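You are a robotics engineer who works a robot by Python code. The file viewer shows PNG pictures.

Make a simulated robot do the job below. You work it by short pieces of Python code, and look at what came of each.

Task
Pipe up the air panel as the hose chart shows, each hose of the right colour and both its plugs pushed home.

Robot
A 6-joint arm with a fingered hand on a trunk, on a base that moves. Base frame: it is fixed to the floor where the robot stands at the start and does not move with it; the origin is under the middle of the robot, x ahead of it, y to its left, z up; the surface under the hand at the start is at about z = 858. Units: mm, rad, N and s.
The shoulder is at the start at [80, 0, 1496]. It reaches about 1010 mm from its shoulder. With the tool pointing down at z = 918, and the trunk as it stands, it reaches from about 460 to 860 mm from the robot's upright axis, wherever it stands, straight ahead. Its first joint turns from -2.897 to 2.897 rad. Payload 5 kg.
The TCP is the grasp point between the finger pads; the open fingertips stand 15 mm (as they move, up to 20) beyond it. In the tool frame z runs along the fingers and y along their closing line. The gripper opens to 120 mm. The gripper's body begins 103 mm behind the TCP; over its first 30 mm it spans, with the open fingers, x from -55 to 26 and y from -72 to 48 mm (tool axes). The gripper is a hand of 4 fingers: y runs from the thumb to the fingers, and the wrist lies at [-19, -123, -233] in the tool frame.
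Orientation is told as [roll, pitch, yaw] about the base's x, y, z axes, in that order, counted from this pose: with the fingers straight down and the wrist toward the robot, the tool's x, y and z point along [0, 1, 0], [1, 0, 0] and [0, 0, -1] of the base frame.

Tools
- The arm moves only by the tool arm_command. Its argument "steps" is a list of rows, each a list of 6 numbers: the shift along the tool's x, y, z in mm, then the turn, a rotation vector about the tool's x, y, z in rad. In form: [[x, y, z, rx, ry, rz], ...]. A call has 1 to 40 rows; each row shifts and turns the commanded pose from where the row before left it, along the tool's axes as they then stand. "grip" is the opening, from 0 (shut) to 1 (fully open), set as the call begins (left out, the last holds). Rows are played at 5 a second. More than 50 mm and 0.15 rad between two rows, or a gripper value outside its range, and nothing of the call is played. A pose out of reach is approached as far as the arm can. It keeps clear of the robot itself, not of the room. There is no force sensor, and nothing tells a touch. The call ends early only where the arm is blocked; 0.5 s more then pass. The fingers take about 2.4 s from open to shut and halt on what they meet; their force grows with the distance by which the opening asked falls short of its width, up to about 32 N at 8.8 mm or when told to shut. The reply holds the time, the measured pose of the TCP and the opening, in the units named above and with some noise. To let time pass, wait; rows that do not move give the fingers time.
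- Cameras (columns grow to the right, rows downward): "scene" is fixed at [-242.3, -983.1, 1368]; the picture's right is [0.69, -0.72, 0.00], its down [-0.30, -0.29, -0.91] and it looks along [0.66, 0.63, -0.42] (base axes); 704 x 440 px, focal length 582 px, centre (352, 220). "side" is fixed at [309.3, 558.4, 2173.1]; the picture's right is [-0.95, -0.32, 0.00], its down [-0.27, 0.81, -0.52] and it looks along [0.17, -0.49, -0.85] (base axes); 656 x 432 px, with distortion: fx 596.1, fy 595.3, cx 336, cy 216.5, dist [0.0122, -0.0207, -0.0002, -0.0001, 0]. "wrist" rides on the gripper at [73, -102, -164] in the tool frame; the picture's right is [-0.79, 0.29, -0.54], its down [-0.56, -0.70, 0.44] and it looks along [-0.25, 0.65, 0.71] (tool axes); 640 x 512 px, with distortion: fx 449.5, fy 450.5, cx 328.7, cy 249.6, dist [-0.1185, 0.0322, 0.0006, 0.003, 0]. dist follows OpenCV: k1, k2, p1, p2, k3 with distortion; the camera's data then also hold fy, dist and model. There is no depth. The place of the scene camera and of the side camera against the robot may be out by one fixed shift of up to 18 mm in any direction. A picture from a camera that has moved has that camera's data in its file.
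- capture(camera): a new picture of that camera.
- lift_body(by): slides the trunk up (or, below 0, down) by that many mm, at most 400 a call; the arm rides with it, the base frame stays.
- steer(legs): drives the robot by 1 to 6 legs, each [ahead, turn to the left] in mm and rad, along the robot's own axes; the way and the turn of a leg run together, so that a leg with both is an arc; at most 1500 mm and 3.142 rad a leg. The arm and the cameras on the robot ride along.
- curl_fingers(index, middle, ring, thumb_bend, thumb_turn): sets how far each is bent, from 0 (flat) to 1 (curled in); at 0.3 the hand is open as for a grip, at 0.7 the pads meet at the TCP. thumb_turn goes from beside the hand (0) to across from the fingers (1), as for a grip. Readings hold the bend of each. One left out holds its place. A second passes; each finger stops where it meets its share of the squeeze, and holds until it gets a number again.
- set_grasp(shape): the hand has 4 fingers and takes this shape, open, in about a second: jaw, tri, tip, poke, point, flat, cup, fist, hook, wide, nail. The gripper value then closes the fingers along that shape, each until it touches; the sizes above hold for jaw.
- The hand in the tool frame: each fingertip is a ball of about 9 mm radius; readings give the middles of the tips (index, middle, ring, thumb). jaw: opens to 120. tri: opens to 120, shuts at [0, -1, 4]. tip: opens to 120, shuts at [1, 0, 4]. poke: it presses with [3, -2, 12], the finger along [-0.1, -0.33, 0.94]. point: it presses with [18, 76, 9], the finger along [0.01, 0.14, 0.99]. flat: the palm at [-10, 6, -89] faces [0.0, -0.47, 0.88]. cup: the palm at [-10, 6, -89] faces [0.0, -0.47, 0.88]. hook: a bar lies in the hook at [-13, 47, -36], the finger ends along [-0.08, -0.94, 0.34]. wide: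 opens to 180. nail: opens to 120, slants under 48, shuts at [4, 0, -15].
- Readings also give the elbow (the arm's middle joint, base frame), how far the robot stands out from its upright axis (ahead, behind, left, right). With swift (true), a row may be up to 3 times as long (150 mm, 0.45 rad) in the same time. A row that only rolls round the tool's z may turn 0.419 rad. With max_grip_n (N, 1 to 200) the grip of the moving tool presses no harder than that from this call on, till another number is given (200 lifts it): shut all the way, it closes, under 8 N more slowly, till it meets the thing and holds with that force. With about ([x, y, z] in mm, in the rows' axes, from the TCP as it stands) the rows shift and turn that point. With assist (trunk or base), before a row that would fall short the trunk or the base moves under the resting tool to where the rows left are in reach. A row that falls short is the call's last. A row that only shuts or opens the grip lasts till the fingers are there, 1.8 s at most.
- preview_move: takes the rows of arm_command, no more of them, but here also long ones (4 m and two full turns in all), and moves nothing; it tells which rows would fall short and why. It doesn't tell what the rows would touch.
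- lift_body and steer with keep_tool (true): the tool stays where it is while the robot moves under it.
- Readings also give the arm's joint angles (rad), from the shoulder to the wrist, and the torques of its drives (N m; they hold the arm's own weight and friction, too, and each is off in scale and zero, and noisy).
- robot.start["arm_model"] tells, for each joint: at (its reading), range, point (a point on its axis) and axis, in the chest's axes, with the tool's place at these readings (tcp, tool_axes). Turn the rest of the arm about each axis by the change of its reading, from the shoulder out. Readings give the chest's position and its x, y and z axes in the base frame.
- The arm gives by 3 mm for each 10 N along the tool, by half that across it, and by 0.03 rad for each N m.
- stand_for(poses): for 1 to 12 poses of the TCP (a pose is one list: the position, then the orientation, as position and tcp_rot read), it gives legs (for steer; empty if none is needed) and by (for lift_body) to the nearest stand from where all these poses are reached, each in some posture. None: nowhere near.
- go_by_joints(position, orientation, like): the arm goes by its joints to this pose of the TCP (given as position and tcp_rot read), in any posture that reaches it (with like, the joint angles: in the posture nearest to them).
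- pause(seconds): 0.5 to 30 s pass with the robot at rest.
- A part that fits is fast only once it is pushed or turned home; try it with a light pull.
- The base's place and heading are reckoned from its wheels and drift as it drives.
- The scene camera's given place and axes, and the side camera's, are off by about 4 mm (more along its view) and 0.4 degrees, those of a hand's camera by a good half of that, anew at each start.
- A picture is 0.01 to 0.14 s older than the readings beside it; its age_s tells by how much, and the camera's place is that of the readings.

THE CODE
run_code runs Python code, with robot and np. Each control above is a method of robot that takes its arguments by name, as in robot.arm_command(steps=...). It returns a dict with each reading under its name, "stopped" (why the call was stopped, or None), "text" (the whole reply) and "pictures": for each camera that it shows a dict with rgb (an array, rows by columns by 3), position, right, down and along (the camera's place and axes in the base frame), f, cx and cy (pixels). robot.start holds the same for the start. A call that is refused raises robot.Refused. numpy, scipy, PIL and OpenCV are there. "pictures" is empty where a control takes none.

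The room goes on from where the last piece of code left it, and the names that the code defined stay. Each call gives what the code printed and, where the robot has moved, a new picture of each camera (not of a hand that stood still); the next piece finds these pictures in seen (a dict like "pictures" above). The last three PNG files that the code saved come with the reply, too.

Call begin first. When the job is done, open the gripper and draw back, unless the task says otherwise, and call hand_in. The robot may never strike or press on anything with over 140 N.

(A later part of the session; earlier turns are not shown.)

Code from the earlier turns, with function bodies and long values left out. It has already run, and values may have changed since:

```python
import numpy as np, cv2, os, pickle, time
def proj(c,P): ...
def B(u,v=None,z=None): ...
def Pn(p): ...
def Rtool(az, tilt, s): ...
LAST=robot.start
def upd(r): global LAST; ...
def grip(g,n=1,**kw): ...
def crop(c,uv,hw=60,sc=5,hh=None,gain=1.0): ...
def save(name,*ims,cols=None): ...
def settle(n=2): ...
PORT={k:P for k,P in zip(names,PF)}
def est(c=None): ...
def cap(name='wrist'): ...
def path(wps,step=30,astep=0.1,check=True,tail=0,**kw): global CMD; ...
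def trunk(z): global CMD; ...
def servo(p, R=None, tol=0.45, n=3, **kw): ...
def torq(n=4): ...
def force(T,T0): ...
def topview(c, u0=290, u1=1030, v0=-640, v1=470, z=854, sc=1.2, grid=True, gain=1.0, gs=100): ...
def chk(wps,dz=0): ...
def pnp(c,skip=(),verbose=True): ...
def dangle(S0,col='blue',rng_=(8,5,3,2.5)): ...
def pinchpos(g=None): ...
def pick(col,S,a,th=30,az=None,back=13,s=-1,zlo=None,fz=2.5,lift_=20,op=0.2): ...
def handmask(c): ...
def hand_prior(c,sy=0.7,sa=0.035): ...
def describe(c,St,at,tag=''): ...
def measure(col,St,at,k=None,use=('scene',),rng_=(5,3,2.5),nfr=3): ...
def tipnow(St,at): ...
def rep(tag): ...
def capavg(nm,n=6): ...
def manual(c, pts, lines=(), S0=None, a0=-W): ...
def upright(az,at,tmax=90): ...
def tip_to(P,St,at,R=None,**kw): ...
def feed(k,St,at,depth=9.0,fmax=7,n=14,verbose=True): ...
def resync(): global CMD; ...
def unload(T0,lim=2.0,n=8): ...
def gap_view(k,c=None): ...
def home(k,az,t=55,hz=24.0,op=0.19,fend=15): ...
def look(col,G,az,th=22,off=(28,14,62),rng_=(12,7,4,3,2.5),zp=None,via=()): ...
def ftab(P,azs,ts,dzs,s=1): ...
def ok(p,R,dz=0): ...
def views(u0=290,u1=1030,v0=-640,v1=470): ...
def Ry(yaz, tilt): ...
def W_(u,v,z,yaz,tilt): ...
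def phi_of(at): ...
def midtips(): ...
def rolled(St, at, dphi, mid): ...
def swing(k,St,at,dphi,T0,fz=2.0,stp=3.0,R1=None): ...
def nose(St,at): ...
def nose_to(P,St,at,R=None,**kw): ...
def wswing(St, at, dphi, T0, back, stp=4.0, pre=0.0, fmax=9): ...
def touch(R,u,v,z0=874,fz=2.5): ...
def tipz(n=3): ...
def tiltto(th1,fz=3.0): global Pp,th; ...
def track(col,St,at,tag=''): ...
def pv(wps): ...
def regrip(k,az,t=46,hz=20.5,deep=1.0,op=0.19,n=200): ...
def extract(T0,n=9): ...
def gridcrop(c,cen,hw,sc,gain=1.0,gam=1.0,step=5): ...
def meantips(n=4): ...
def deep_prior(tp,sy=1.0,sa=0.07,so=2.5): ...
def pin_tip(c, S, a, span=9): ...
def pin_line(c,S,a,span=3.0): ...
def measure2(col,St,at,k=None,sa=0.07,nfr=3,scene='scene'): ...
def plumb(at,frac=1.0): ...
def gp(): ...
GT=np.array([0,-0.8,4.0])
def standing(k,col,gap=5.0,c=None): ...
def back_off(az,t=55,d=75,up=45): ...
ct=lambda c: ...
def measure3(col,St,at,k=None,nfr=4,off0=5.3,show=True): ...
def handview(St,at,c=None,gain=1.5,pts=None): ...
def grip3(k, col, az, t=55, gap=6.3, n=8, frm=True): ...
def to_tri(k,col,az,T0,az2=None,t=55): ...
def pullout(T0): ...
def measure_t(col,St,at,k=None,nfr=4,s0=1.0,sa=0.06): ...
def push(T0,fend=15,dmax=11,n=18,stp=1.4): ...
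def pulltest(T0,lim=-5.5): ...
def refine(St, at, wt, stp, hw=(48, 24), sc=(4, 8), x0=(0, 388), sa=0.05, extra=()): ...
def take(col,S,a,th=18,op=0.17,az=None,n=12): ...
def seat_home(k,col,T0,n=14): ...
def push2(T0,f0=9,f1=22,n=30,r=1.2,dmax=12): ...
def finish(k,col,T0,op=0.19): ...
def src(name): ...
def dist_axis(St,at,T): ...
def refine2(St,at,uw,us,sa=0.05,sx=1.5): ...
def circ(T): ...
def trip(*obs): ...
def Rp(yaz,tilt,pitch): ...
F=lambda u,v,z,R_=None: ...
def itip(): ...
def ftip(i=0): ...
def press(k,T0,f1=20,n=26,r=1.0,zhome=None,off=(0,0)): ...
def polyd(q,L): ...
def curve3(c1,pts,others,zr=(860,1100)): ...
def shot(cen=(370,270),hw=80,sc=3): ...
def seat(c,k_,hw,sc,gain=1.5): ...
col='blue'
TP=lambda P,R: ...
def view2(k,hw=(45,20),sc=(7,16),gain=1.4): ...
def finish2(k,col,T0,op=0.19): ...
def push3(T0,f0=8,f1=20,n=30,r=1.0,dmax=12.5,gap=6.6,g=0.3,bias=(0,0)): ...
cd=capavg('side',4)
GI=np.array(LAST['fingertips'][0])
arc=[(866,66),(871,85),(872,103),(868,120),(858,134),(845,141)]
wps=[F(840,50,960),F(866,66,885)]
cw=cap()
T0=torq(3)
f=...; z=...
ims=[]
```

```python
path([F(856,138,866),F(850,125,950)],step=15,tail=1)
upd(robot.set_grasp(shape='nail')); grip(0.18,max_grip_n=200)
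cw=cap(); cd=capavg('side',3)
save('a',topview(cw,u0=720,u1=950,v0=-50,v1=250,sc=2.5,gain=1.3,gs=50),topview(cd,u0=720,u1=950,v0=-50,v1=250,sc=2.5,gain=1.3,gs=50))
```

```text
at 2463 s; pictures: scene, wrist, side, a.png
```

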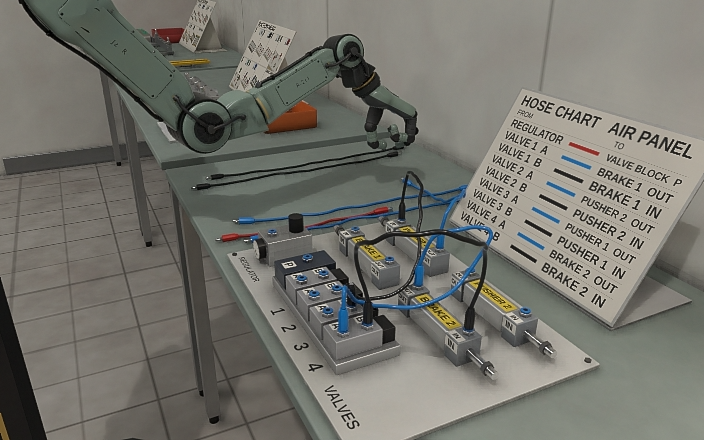

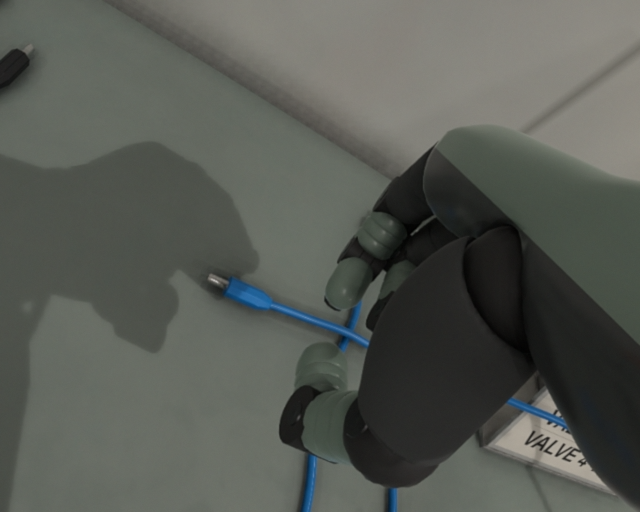

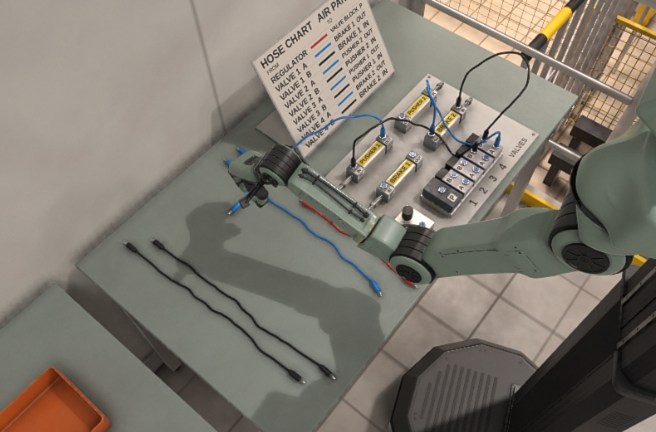

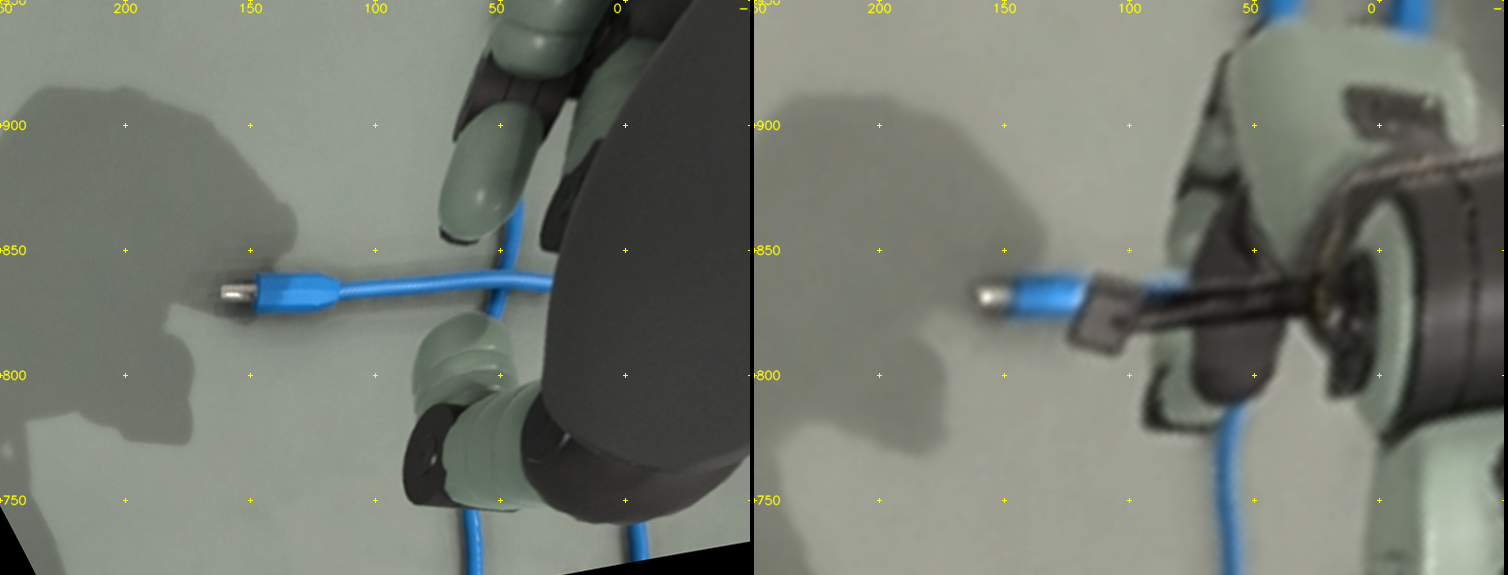

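```python
trunk(1350)
S,a,im,c=look(col,B(833,133,856.5),91,th=18)
St,at,ims=take(col,S,a,th=18); save('a',im,*ims)
```

```text
sim err 0.0 margin 0.58 jump 0.13 [ 0.33  0.71  0.96  0.29 -1.02  0.04]
plug [830.56 148.18 856.56] 90.8 73 73 0.23
down: pinch-plug [ 0.54 -0.32  3.46] F [-0.13  0.68  3.03]
w 8.1 F [0.3  0.43 1.6 ]
 t2484.1 n53 rms0.30 S [18.85 -2.14 -7.06] phi 14.9 yaw -1.7 grip 15.3 off [-1.17 -0.34  4.36] w 7.4
at 2484 s; pictures: scene, wrist, side, a.png
```

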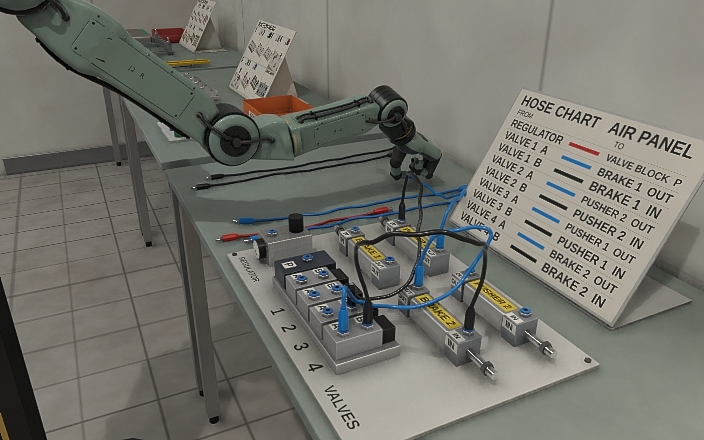

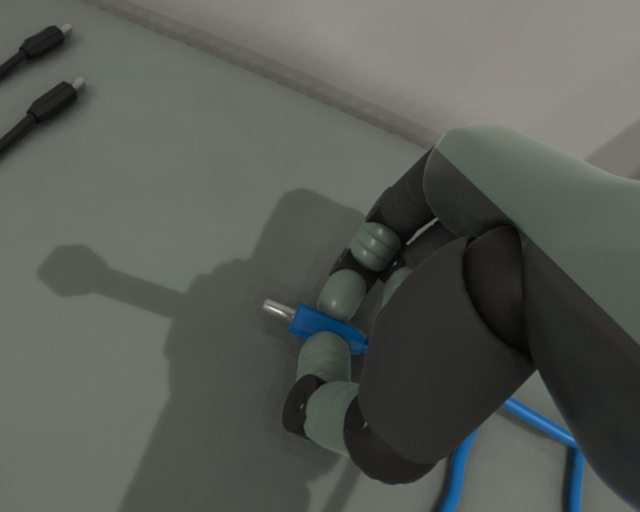

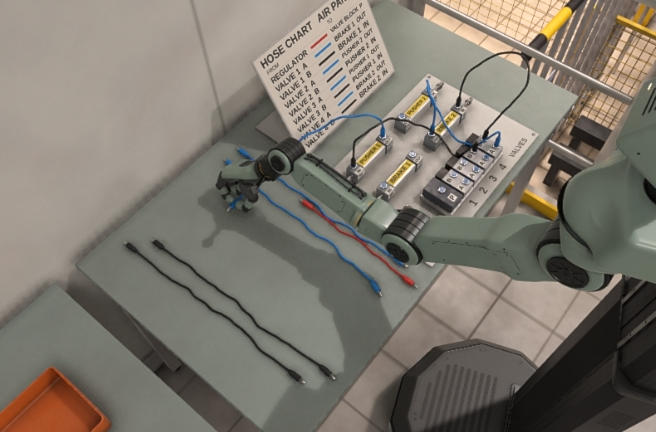

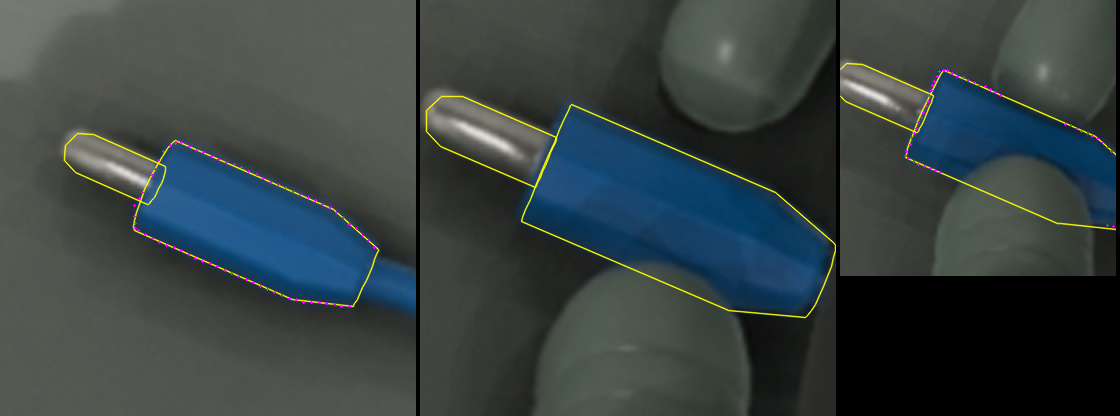

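```python
path([W_(770,140,925,0,-17)],step=25); trunk(1490); St,at,im=track(col,St,at); ims=[im]
wps=[W_(680,130,960,0,-15),W_(590,100,985,5,10),W_(545,50,995,5,45),W_(545,-20,990,3,76)]
assert chk(wps); sc=[]
for w in wps:
    path([w],step=25,astep=0.1); St,at,im=track(col,St,at); ims.append(im); sc.append(crop(cap('side'),(330,170),110,2.2))
    if LAST['gripper_width']<3.0 or abs(np.degrees(np.arctan2(at[2],at[0]))-8)>22: print('grip bad'); break
save('a',*ims); save('b',*sc)
```

```text
t2488.6 n54 rms0.36 S [18.25 -2.05 -5.69] phi 16.8 yaw -1.3 grip 16.2 off [-1.53 -0.37  5.06] w 6.2
sim err 0.0 margin 0.59 jump 0.14 [-0.07 -0.02  1.66 -1.35 -1.3   0.02]
 t2489.9 n53 rms0.46 S [18.66 -1.54 -4.94] phi 11.4 yaw -1.2 grip 16.4 off [-1.45 -0.53  7.13] w 5.5
 t2491.6 n49 rms0.45 S [17.69 -2.73 -7.04] phi 7.6 yaw -2.3 grip 14.0 off [-0.87 -0.4   6.38] w 3.9
 t2493.7 n49 rms0.60 S [17.39 -2.32 -6.08] phi 8.4 yaw -1.7 grip 13.9 off [-1.11 -0.52  7.41] w 5.3
 t2495.5 n48 rms0.52 S [17.3  -2.4  -5.95] phi 8.7 yaw -1.8 grip 13.8 off [-1.17 -0.55  7.47] w 5.1
at 2496 s; pictures: scene, wrist, side, a.png, b.png
```

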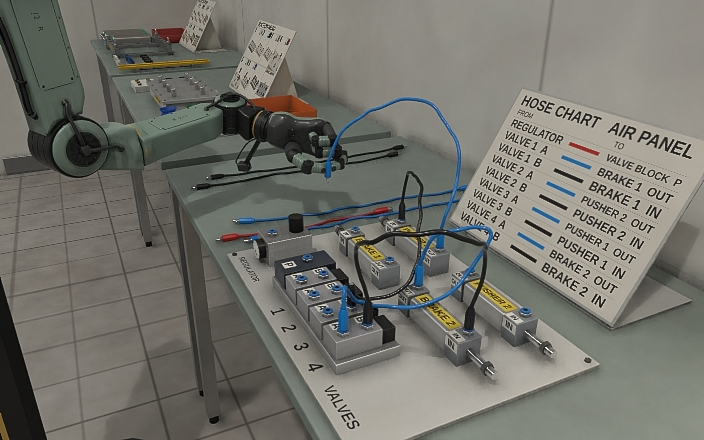

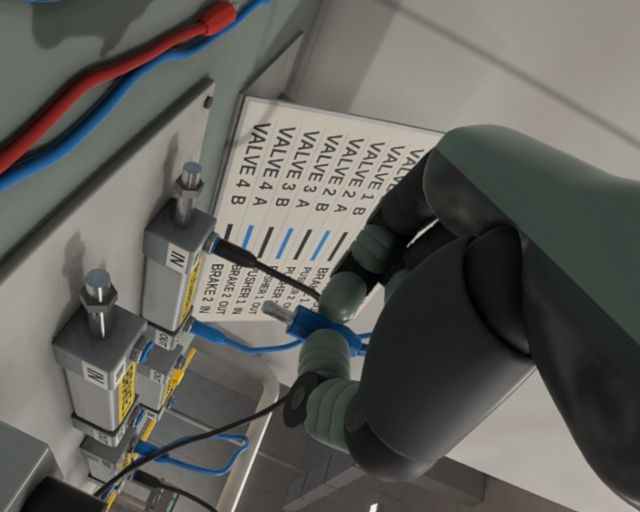

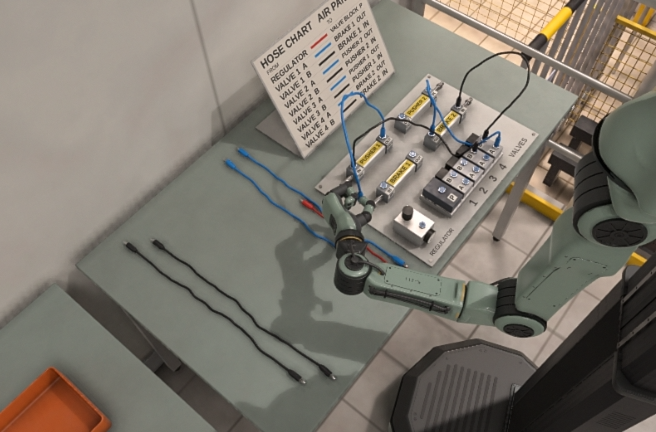

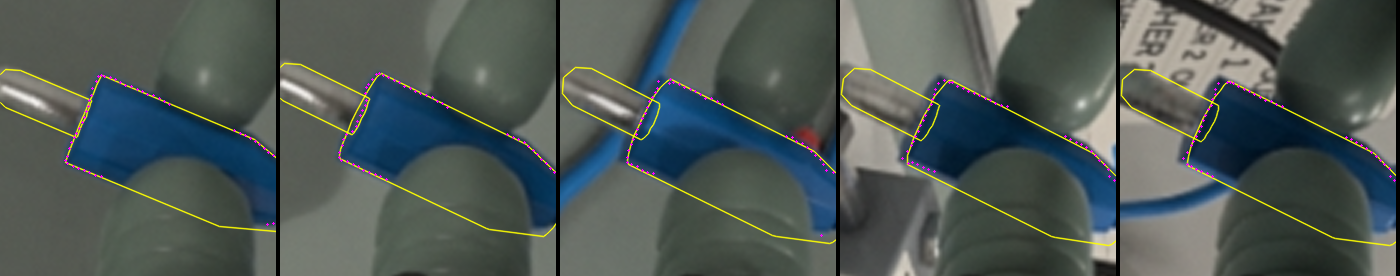

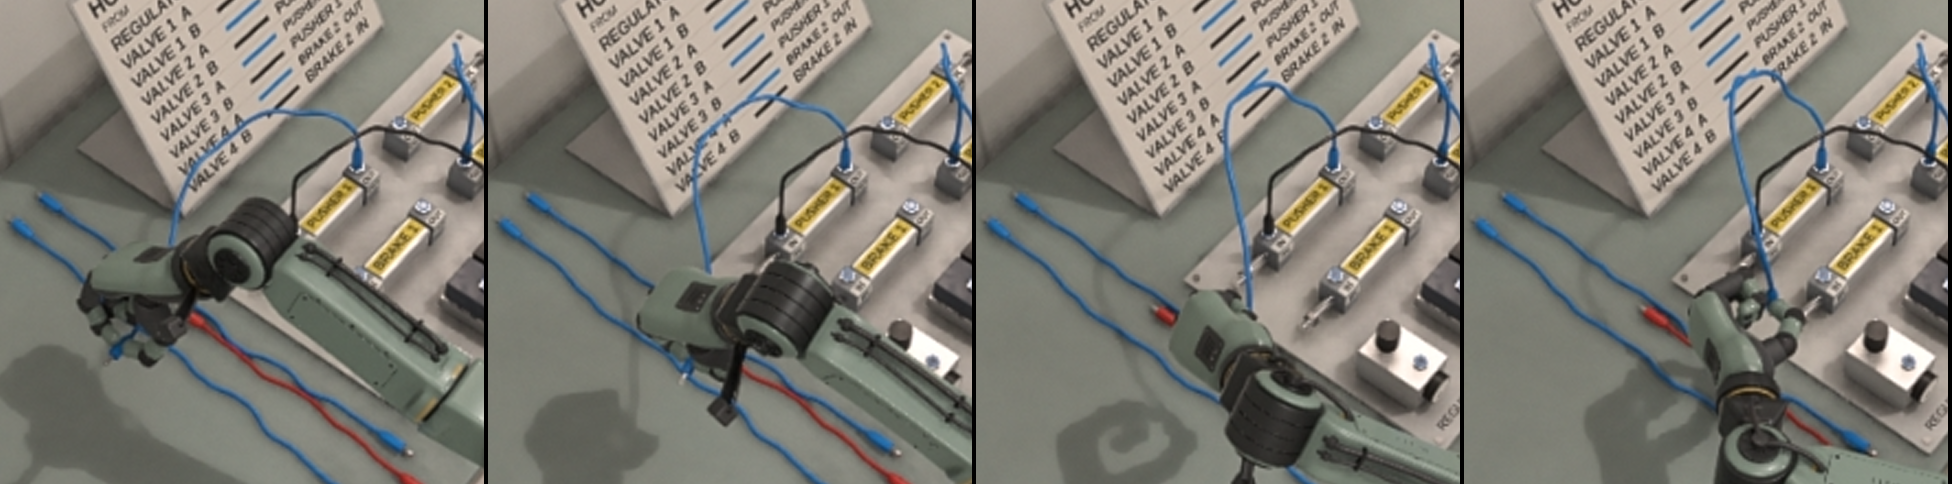

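```python
for az_ in (-105,-90,-75,-60):
    print(az_,[ (t_,ok(PORT['3A']+[0,0,20]-Rtool(az_,t_,1)@GT,Rtool(az_,t_,1))) for t_ in (15,30,45,55)])
k='B1IN'; az=-90; St=St+at*1.0
R=upright(az,at,84)
wps=[TP(PORT[k]+B(0,30,45),R),TP(PORT[k]+[0,0,14],R)]
assert chk(wps); path(wps,step=15,astep=0.08,tail=2)
St,at,S,a,ims=measure3(col,St,at,k=k); save('a',*ims)
```

```text
-105 [(15, '0.69'), (30, '0.63'), (45, '0.66'), (55, '0.71')]
-90 [(15, '0.63'), (30, '0.65'), (45, '0.63'), (55, '0.67')]
-75 [(15, '0.49'), (30, '0.70'), (45, '0.66'), (55, '0.68')]
-60 [(15, '0.35'), (30, '0.55'), (45, '0.73'), (55, '0.71')]
sim err 0.0 margin 0.75 jump 0.06 [ 0.19 -0.03  1.49 -1.52 -1.07  0.2 ]
m3 n50 rms0.46 lineq47(0.1) res[ 0.2 -0.   0.8  0.7] S [17.76 -2.32 -5.31] phi 13.6 yaw -0.3 grip 15.0 off [-1.62 -0.84  6.69] w 5.1
   tip-port [-0.82 -1.23 13.26] axis [ 0.03 -0.08 -1.  ] moved [-0.16  0.24 -0.08]
at 2498 s; pictures: scene, wrist, side, a.png
```

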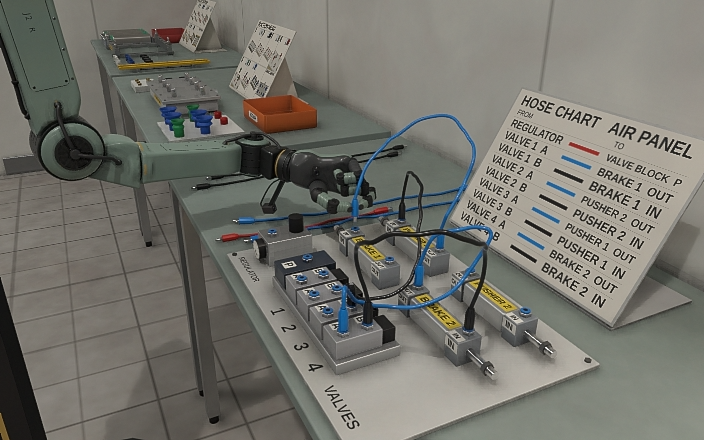

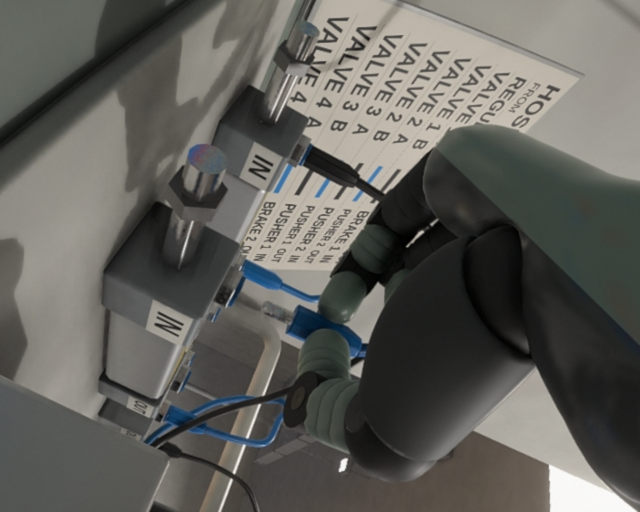

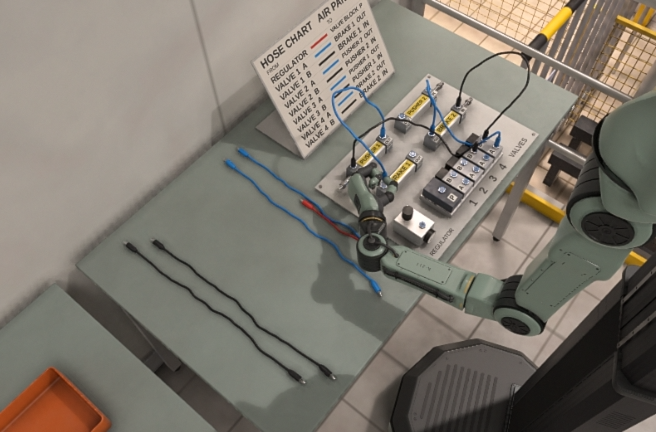

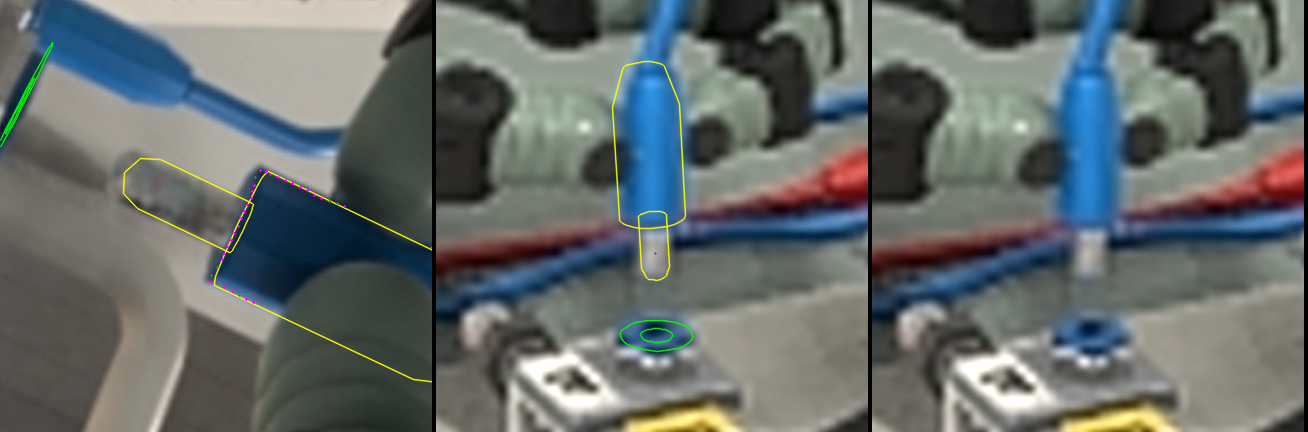

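```python
St=St+at*0.8
tip_to(PORT[k]+[0,0,4.5],St,at,plumb(at,.8),step=5,tail=2,check=False); print(Pn(tipnow(St,at)-PORT[k]))
z,f,T0=feed(k,St,at,depth=7.5,fmax=5.5); im0=gap_view(k)
assert z<-6
St,at,T0,ims=to_tri(k,col,az,T0,az2=-90,t=52); save('a',im0,*ims); print(at,np.degrees(np.arctan2(at[2],at[0])))
```

```text
[0.63 0.82 4.87]
feed z:F 2.3:0.2 1.6:-0.1 -0.1:-0.2 -1.1:1.0 -2.7:1.4 -3.4:2.5 -4.8:4.6 -7.3:3.7 -7.9:4.2 last F [ 1.95 -2.01  4.17] xy [ 0.16 -0.31]
standing B1IN gap 6.6 lean [-0.08  0.04] n 77 rms 0.59
grip3 w 3.9 [[11.0, 9.5, 4.9], [-11.2, 9.7, 5.6], [-32.6, -4.4, -77.4], [-0.4, -16.4, 3.9]] St [ 9.32 -1.37 10.52]
[ 0.81 -0.08  0.58] 35.91051290954035
at 2536 s; pictures: scene, wrist, side, a.png
```

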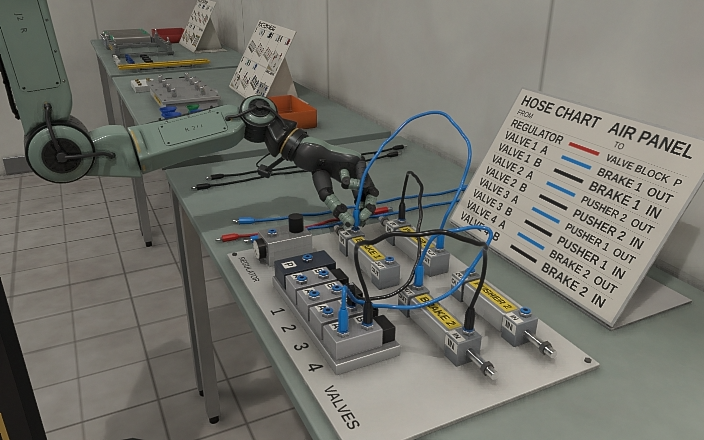

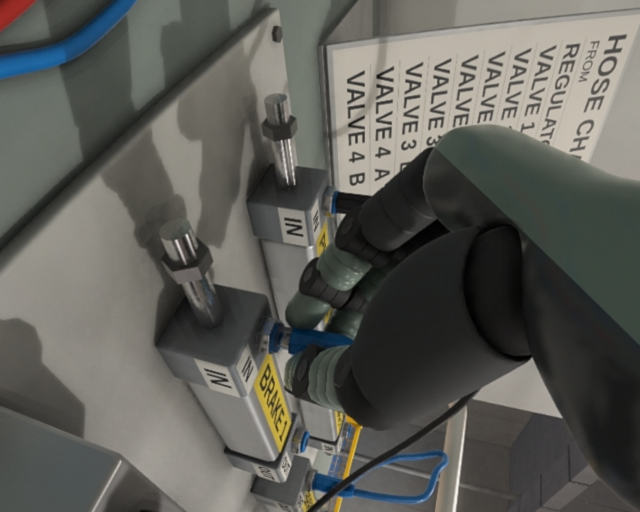

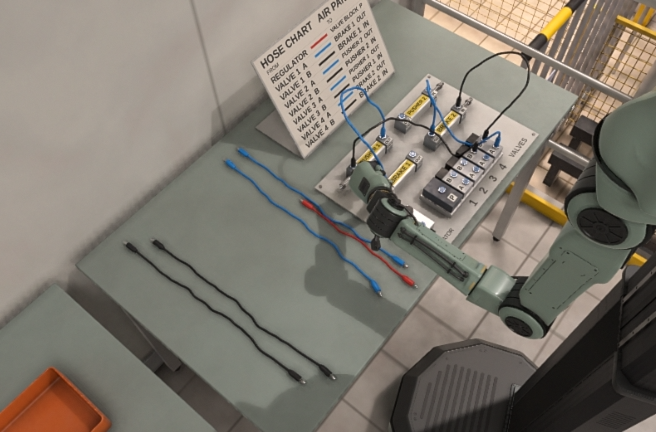

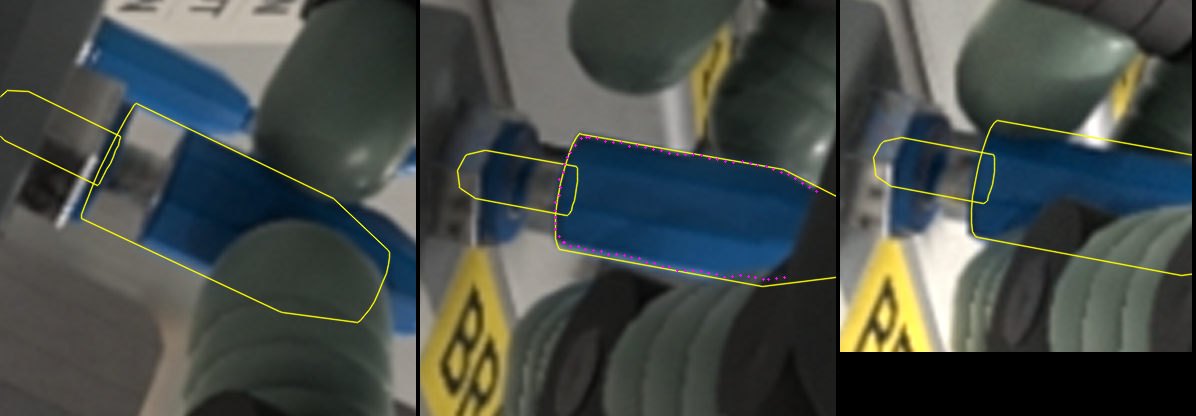

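```python
k2='3A'; R1=Rtool(-88,50,1); R2=Rtool(-72,48,1)
wps=[TP(B(545,-140,975),R1),TP(B(470,-235,995),Rtool(-80,48,1)),TP(B(385,-352,985),R2),TP(PORT[k2]+B(-3,3,30),R2)]
assert chk(wps)
pullout(T0); ims=[handview(St,at)]
for w in wps:
    path([w],step=30,astep=0.1); ims.append(handview(St,at)); print(LAST['gripper_width'],LAST['fingertips'])
k=k2; settle(1); cw=cap(); cs=capavg('scene',5); p,R=est(); cen=proj(cs,p)[0]
save('a',*ims); save('b',gridcrop(cw,(305,338),55,7,gain=1.3,gam=0.85,step=10),gridcrop(cs,(cen[0],cen[1]+3),26,15,gain=1.4,step=5))
```

```text
sim err 0.0 margin 0.35 jump 0.17 [ 1.44 -0.14  2.01  0.61 -1.05 -1.78]
out 0.8:-2.3 3.1:-2.5 5.6:1.4 6.4:1.1 9.2:-0.5 9.5:0.1
3.1 [[12.4, 9.9, 4.6], [-11.2, 9.7, 5.6], [-32.6, -4.4, -77.4], [-0.4, -16.4, 3.9]]
3.2 [[12.4, 9.9, 4.6], [-11.2, 9.7, 5.6], [-32.6, -4.4, -77.4], [-1.1, -16.1, 3.6]]
3.2 [[12.0, 9.3, 6.2], [-10.9, 7.9, 4.2], [-32.6, -4.4, -77.4], [-1.9, -13.7, 2.7]]
3.2 [[12.0, 9.3, 6.2], [-12.4, 6.9, 3.4], [-32.6, -4.4, -77.4], [-1.9, -13.7, 2.7]]
at 2553 s; pictures: scene, wrist, side, a.png, b.png
```

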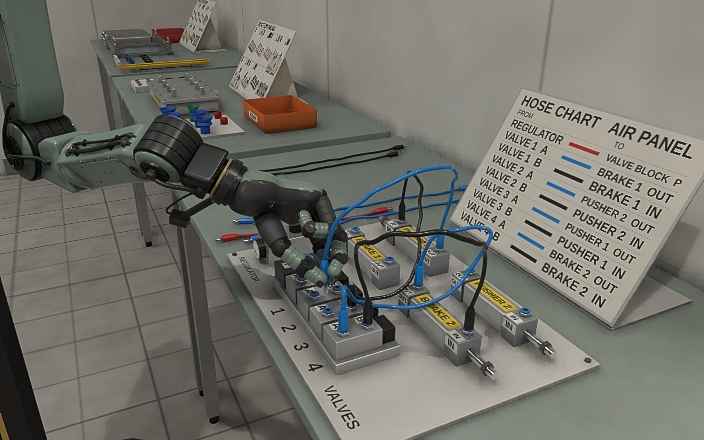

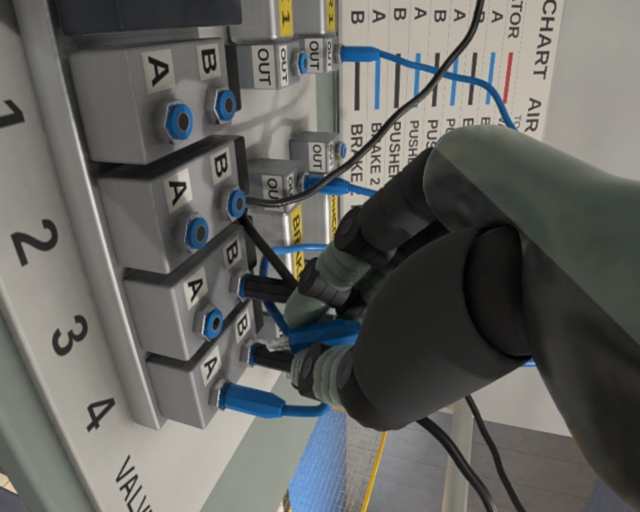

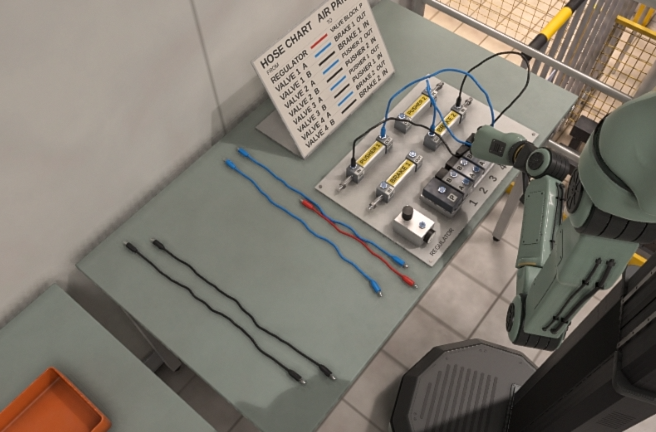

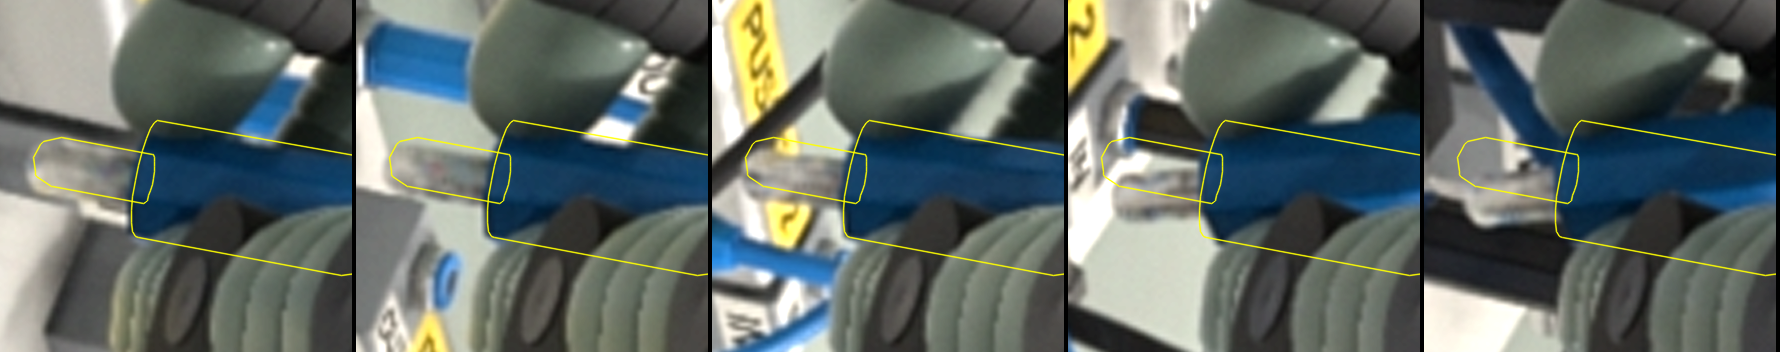

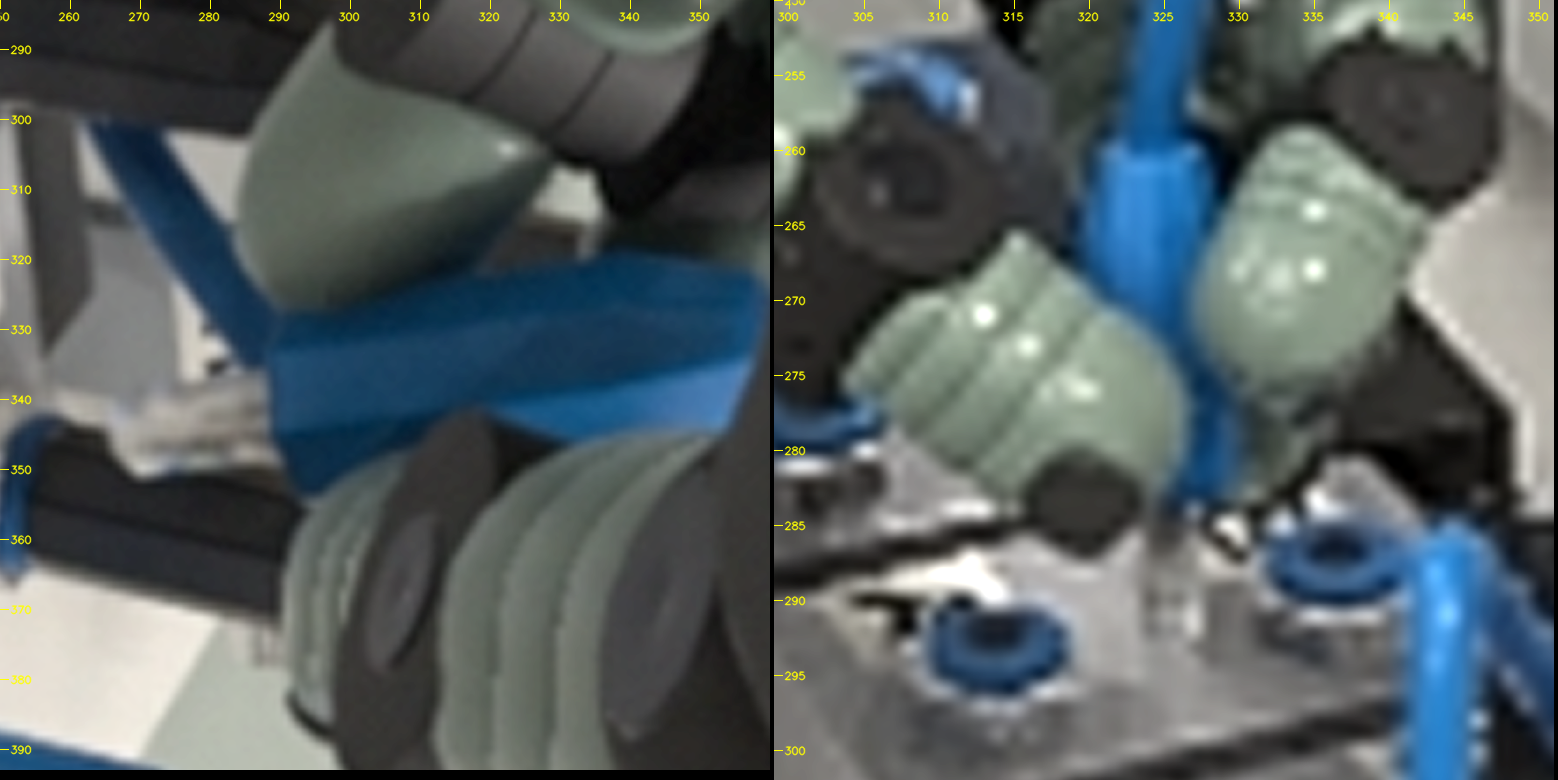

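```python
cwp=pnp(cw,verbose=True)
St,at,S,a=manual(cwp,[(cwp,15.2,(265.7,346)),(cs,15.2,(325.7,293.4)),(cs,-32,(324.1,259.3)),(cwp,0,(292.8,340.8))],[(cwp,(340,333.5))],S0=p)
print(Pn(a),Pn(S+a*14-PORT[k]),dist_axis(St,at,np.array(LAST['fingertips'])[[0,1,3]]))
Rpl=plumb(at); assert chk([TP(PORT[k]+[0,0,20],Rpl),TP(PORT[k]+[0,0,-14],Rpl)])
T0=torq(3)
tip_to(PORT[k]+[0,0,22],St,at,Rpl,step=6,astep=0.08); tip_to(PORT[k]+[0,0,6],St,at,step=5,tail=2,check=False); print(force(torq(2),T0),LAST['fingertips'])
save('a',*view2(k))
```

```text
pnp ['1A', '1B', '2A', '2B', '3A'] shift [-0.28  0.93 -0.51] res 0.3
res [-0.4 -0.2  0.   0.2 -0.2  0.5  0.6  0.3  0.2]
manual S [ 8.36 -1.97 11.17] phi 58.5 yaw -11.8 grip 7.3 off [-0.5   0.83  0.51] w 3.2
[-0.1  -0.33 -0.94] [-3.92 -3.46 30.21] (array([12. , 14.6, 14.7]), array([ -4.6, -18.9,  -9.9]))
sim err 0.0 margin 0.58 jump 0.08 [ 1.57 -0.03  1.79  0.84 -1.22 -1.71]
[-0.17 -2.34 -1.02] [[12.0, 9.3, 6.2], [-12.4, 5.9, 3.0], [-32.6, -4.4, -77.4], [-1.5, -13.4, 3.0]]
tip-port [0.03 0.31 5.28] axis [-0.01  0.   -1.  ]
at 2558 s; pictures: scene, wrist, side, a.png
```

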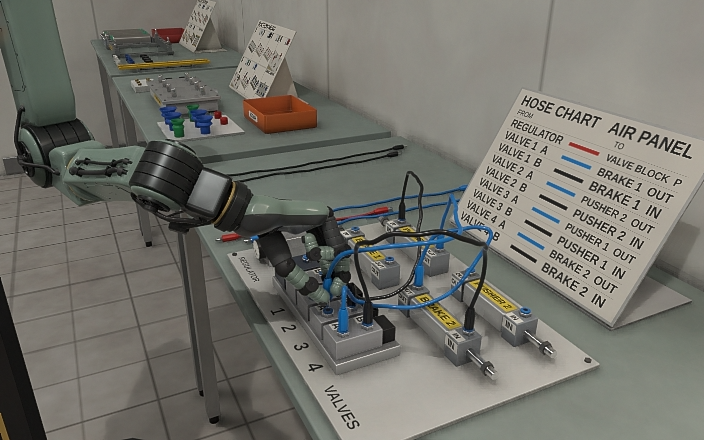

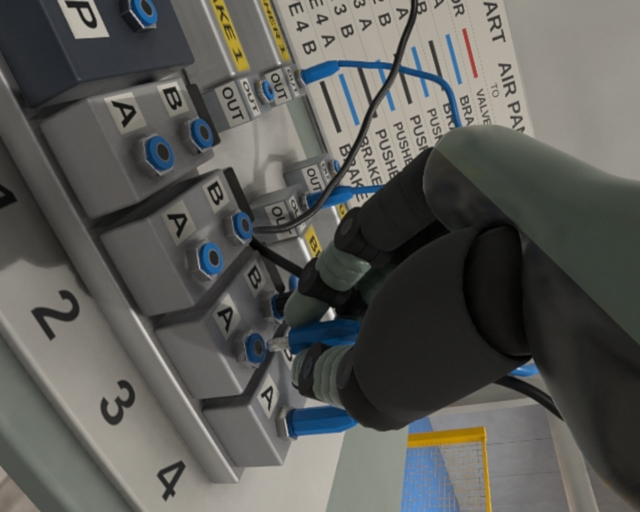

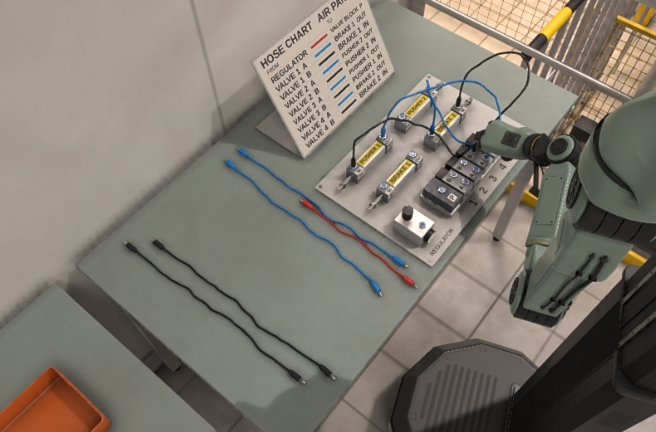

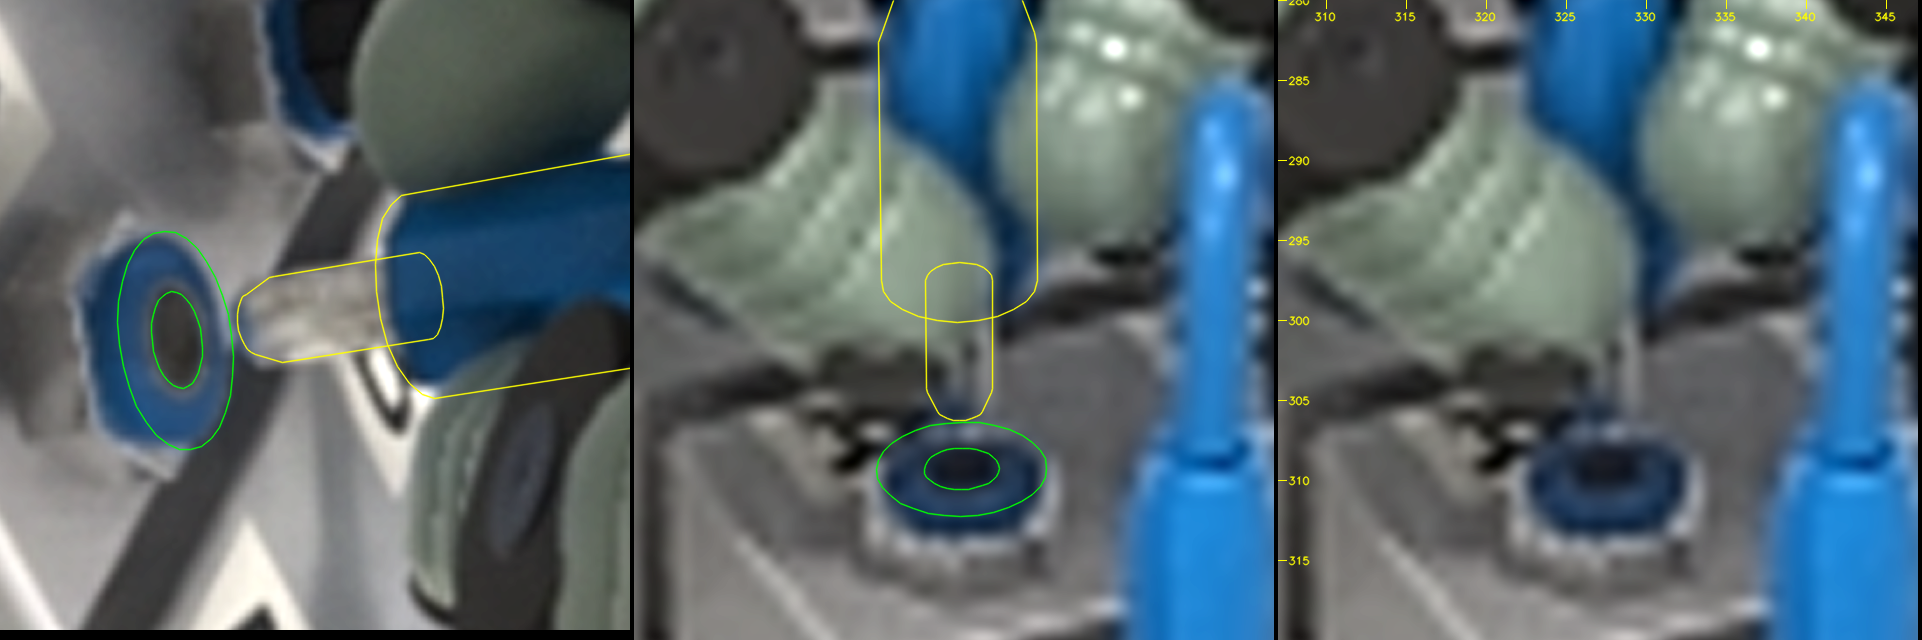

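```python
St=St-at*0.7
z,f,T0=feed(k,St,at,depth=7.8,fmax=6); print(LAST['fingertips']); save('a',*view2(k))
```

```text
feed z:F 4.5:-0.5 3.2:-0.5 1.2:-0.8 0.1:1.2 -1.9:0.3 -2.4:1.7 -3.6:2.7 -4.7:4.0 -6.2:3.1 -7.9:3.6 last F [ 0.48 -1.63  3.61] xy [1.39 0.06]
[[12.0, 9.3, 6.2], [-12.4, 5.9, 3.0], [-32.6, -4.4, -77.4], [-2.3, -13.4, 3.1]]
tip-port [-0.43  0.16 -7.77] axis [-0.    0.01 -1.  ]
at 2571 s; pictures: scene, wrist, side, a.png
```

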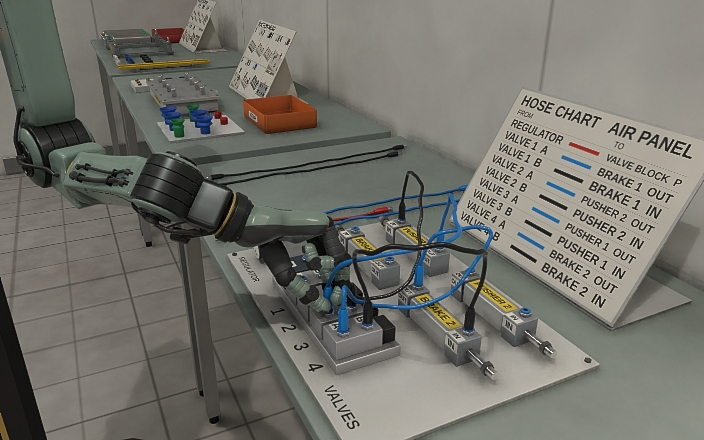

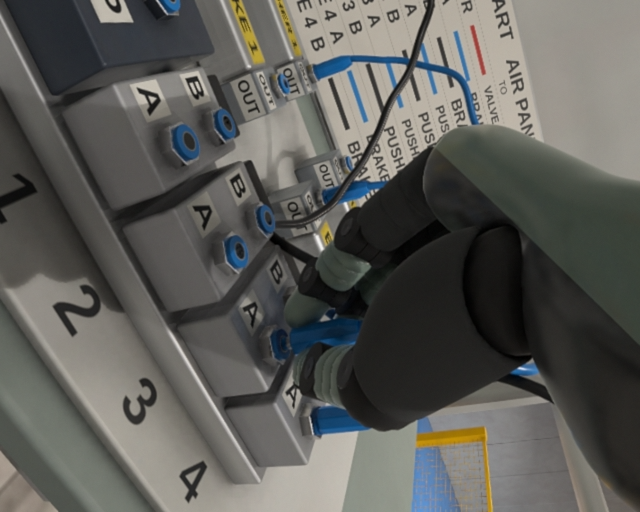

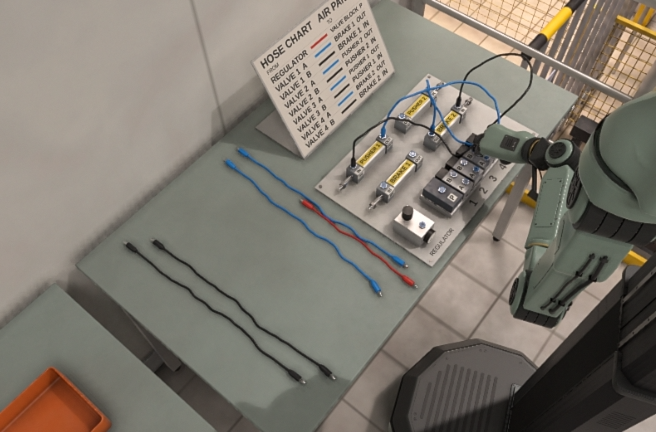

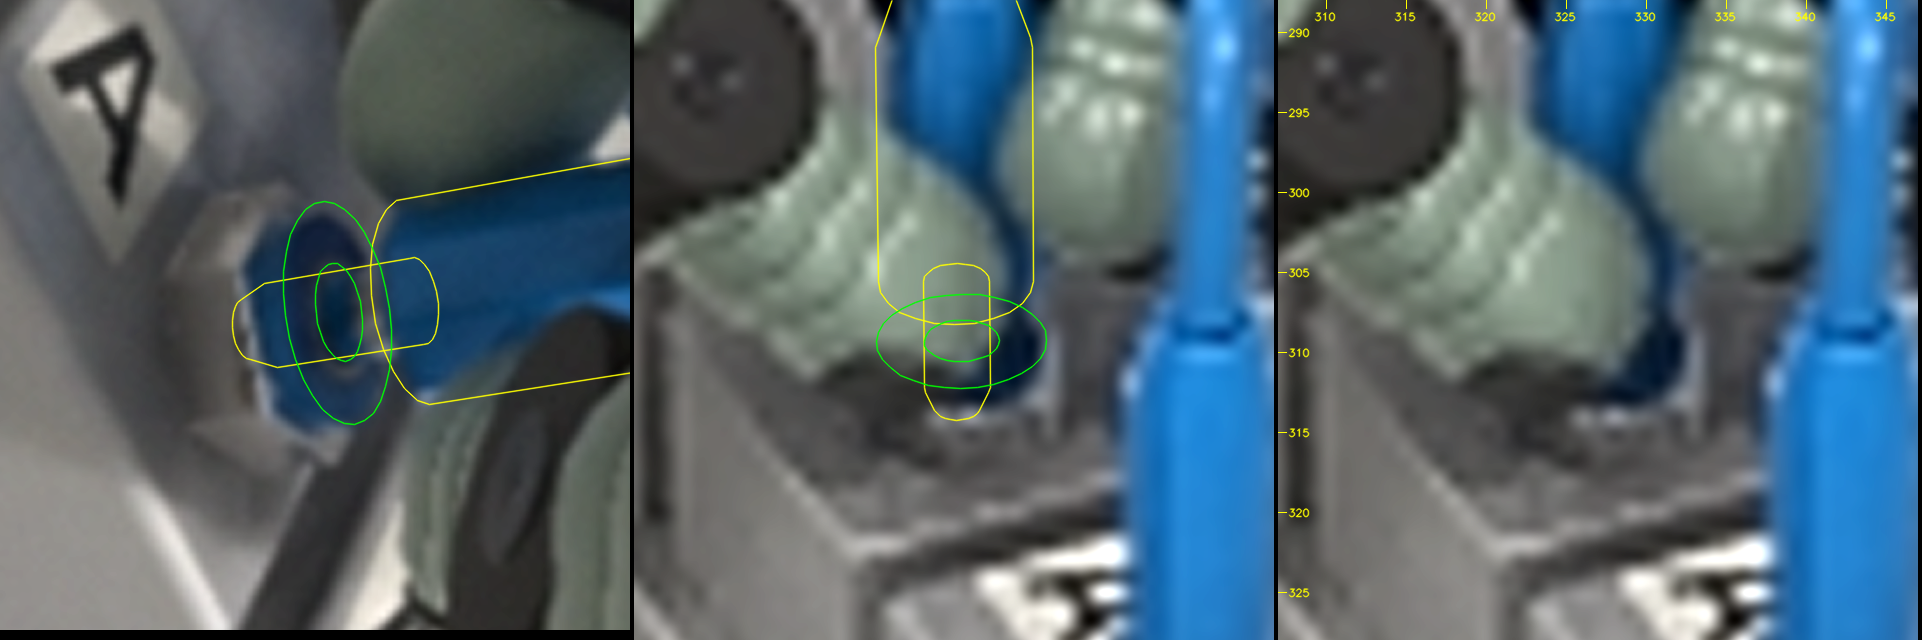

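```python
open('lib45.py','w').write('''
def regrip(k,col,az,t=45,h=15.5,op=0.16,gap=6.3,n=13,opened=False):
    if not opened: grip(op,max_grip_n=200); settle(1); resync()
    R=Rtool(az,t,1); P=PORT[k]+[0,0,gap+h]; wps=[(P-R@GT,R)]
    assert chk(wps); path(wps,step=4,astep=0.06,tail=1); print('servo',servo(P-R@GT,R,step=3,check=False))
    S,a,im=standing(k,col,gap); T0=torq(4); grip(0,max_grip_n=n); settle(2)
    print('regrip w',LAST['gripper_width'],LAST['fingertips'],force(torq(3),T0)); return T0,[im,gap_view(k)]
def zoomseat(k,col='blue'):
    c=pnp(capavg('wrist',3),skip=(k,),verbose=False); return gridcrop(c,proj(c,PORT[k]+[0,0,2])[0],22,12,gain=2.0 if col=='black' else 1.6,gam=0.7,step=5)
''')
exec(open('lib45.py').read())
unload(T0); T0,ims=regrip(k,col,-72,t=45); save('a',*ims)
```

```text
sim err 0.0 margin 0.65 jump 0.07 [ 1.44 -0.13  1.92  0.63 -1.03 -1.8 ]
servo [ 0.15 -1.06  0.79]
standing 3A gap 7.0 lean [0.   0.04] n 72 rms 0.69
regrip w 4.2 [[11.4, 8.9, 4.8], [-11.3, 9.7, 4.9], [-32.9, -7.0, -75.6], [0.2, -14.4, 3.1]] [-0.73  1.68 -0.32]
at 2587 s; pictures: scene, wrist, side, a.png
```

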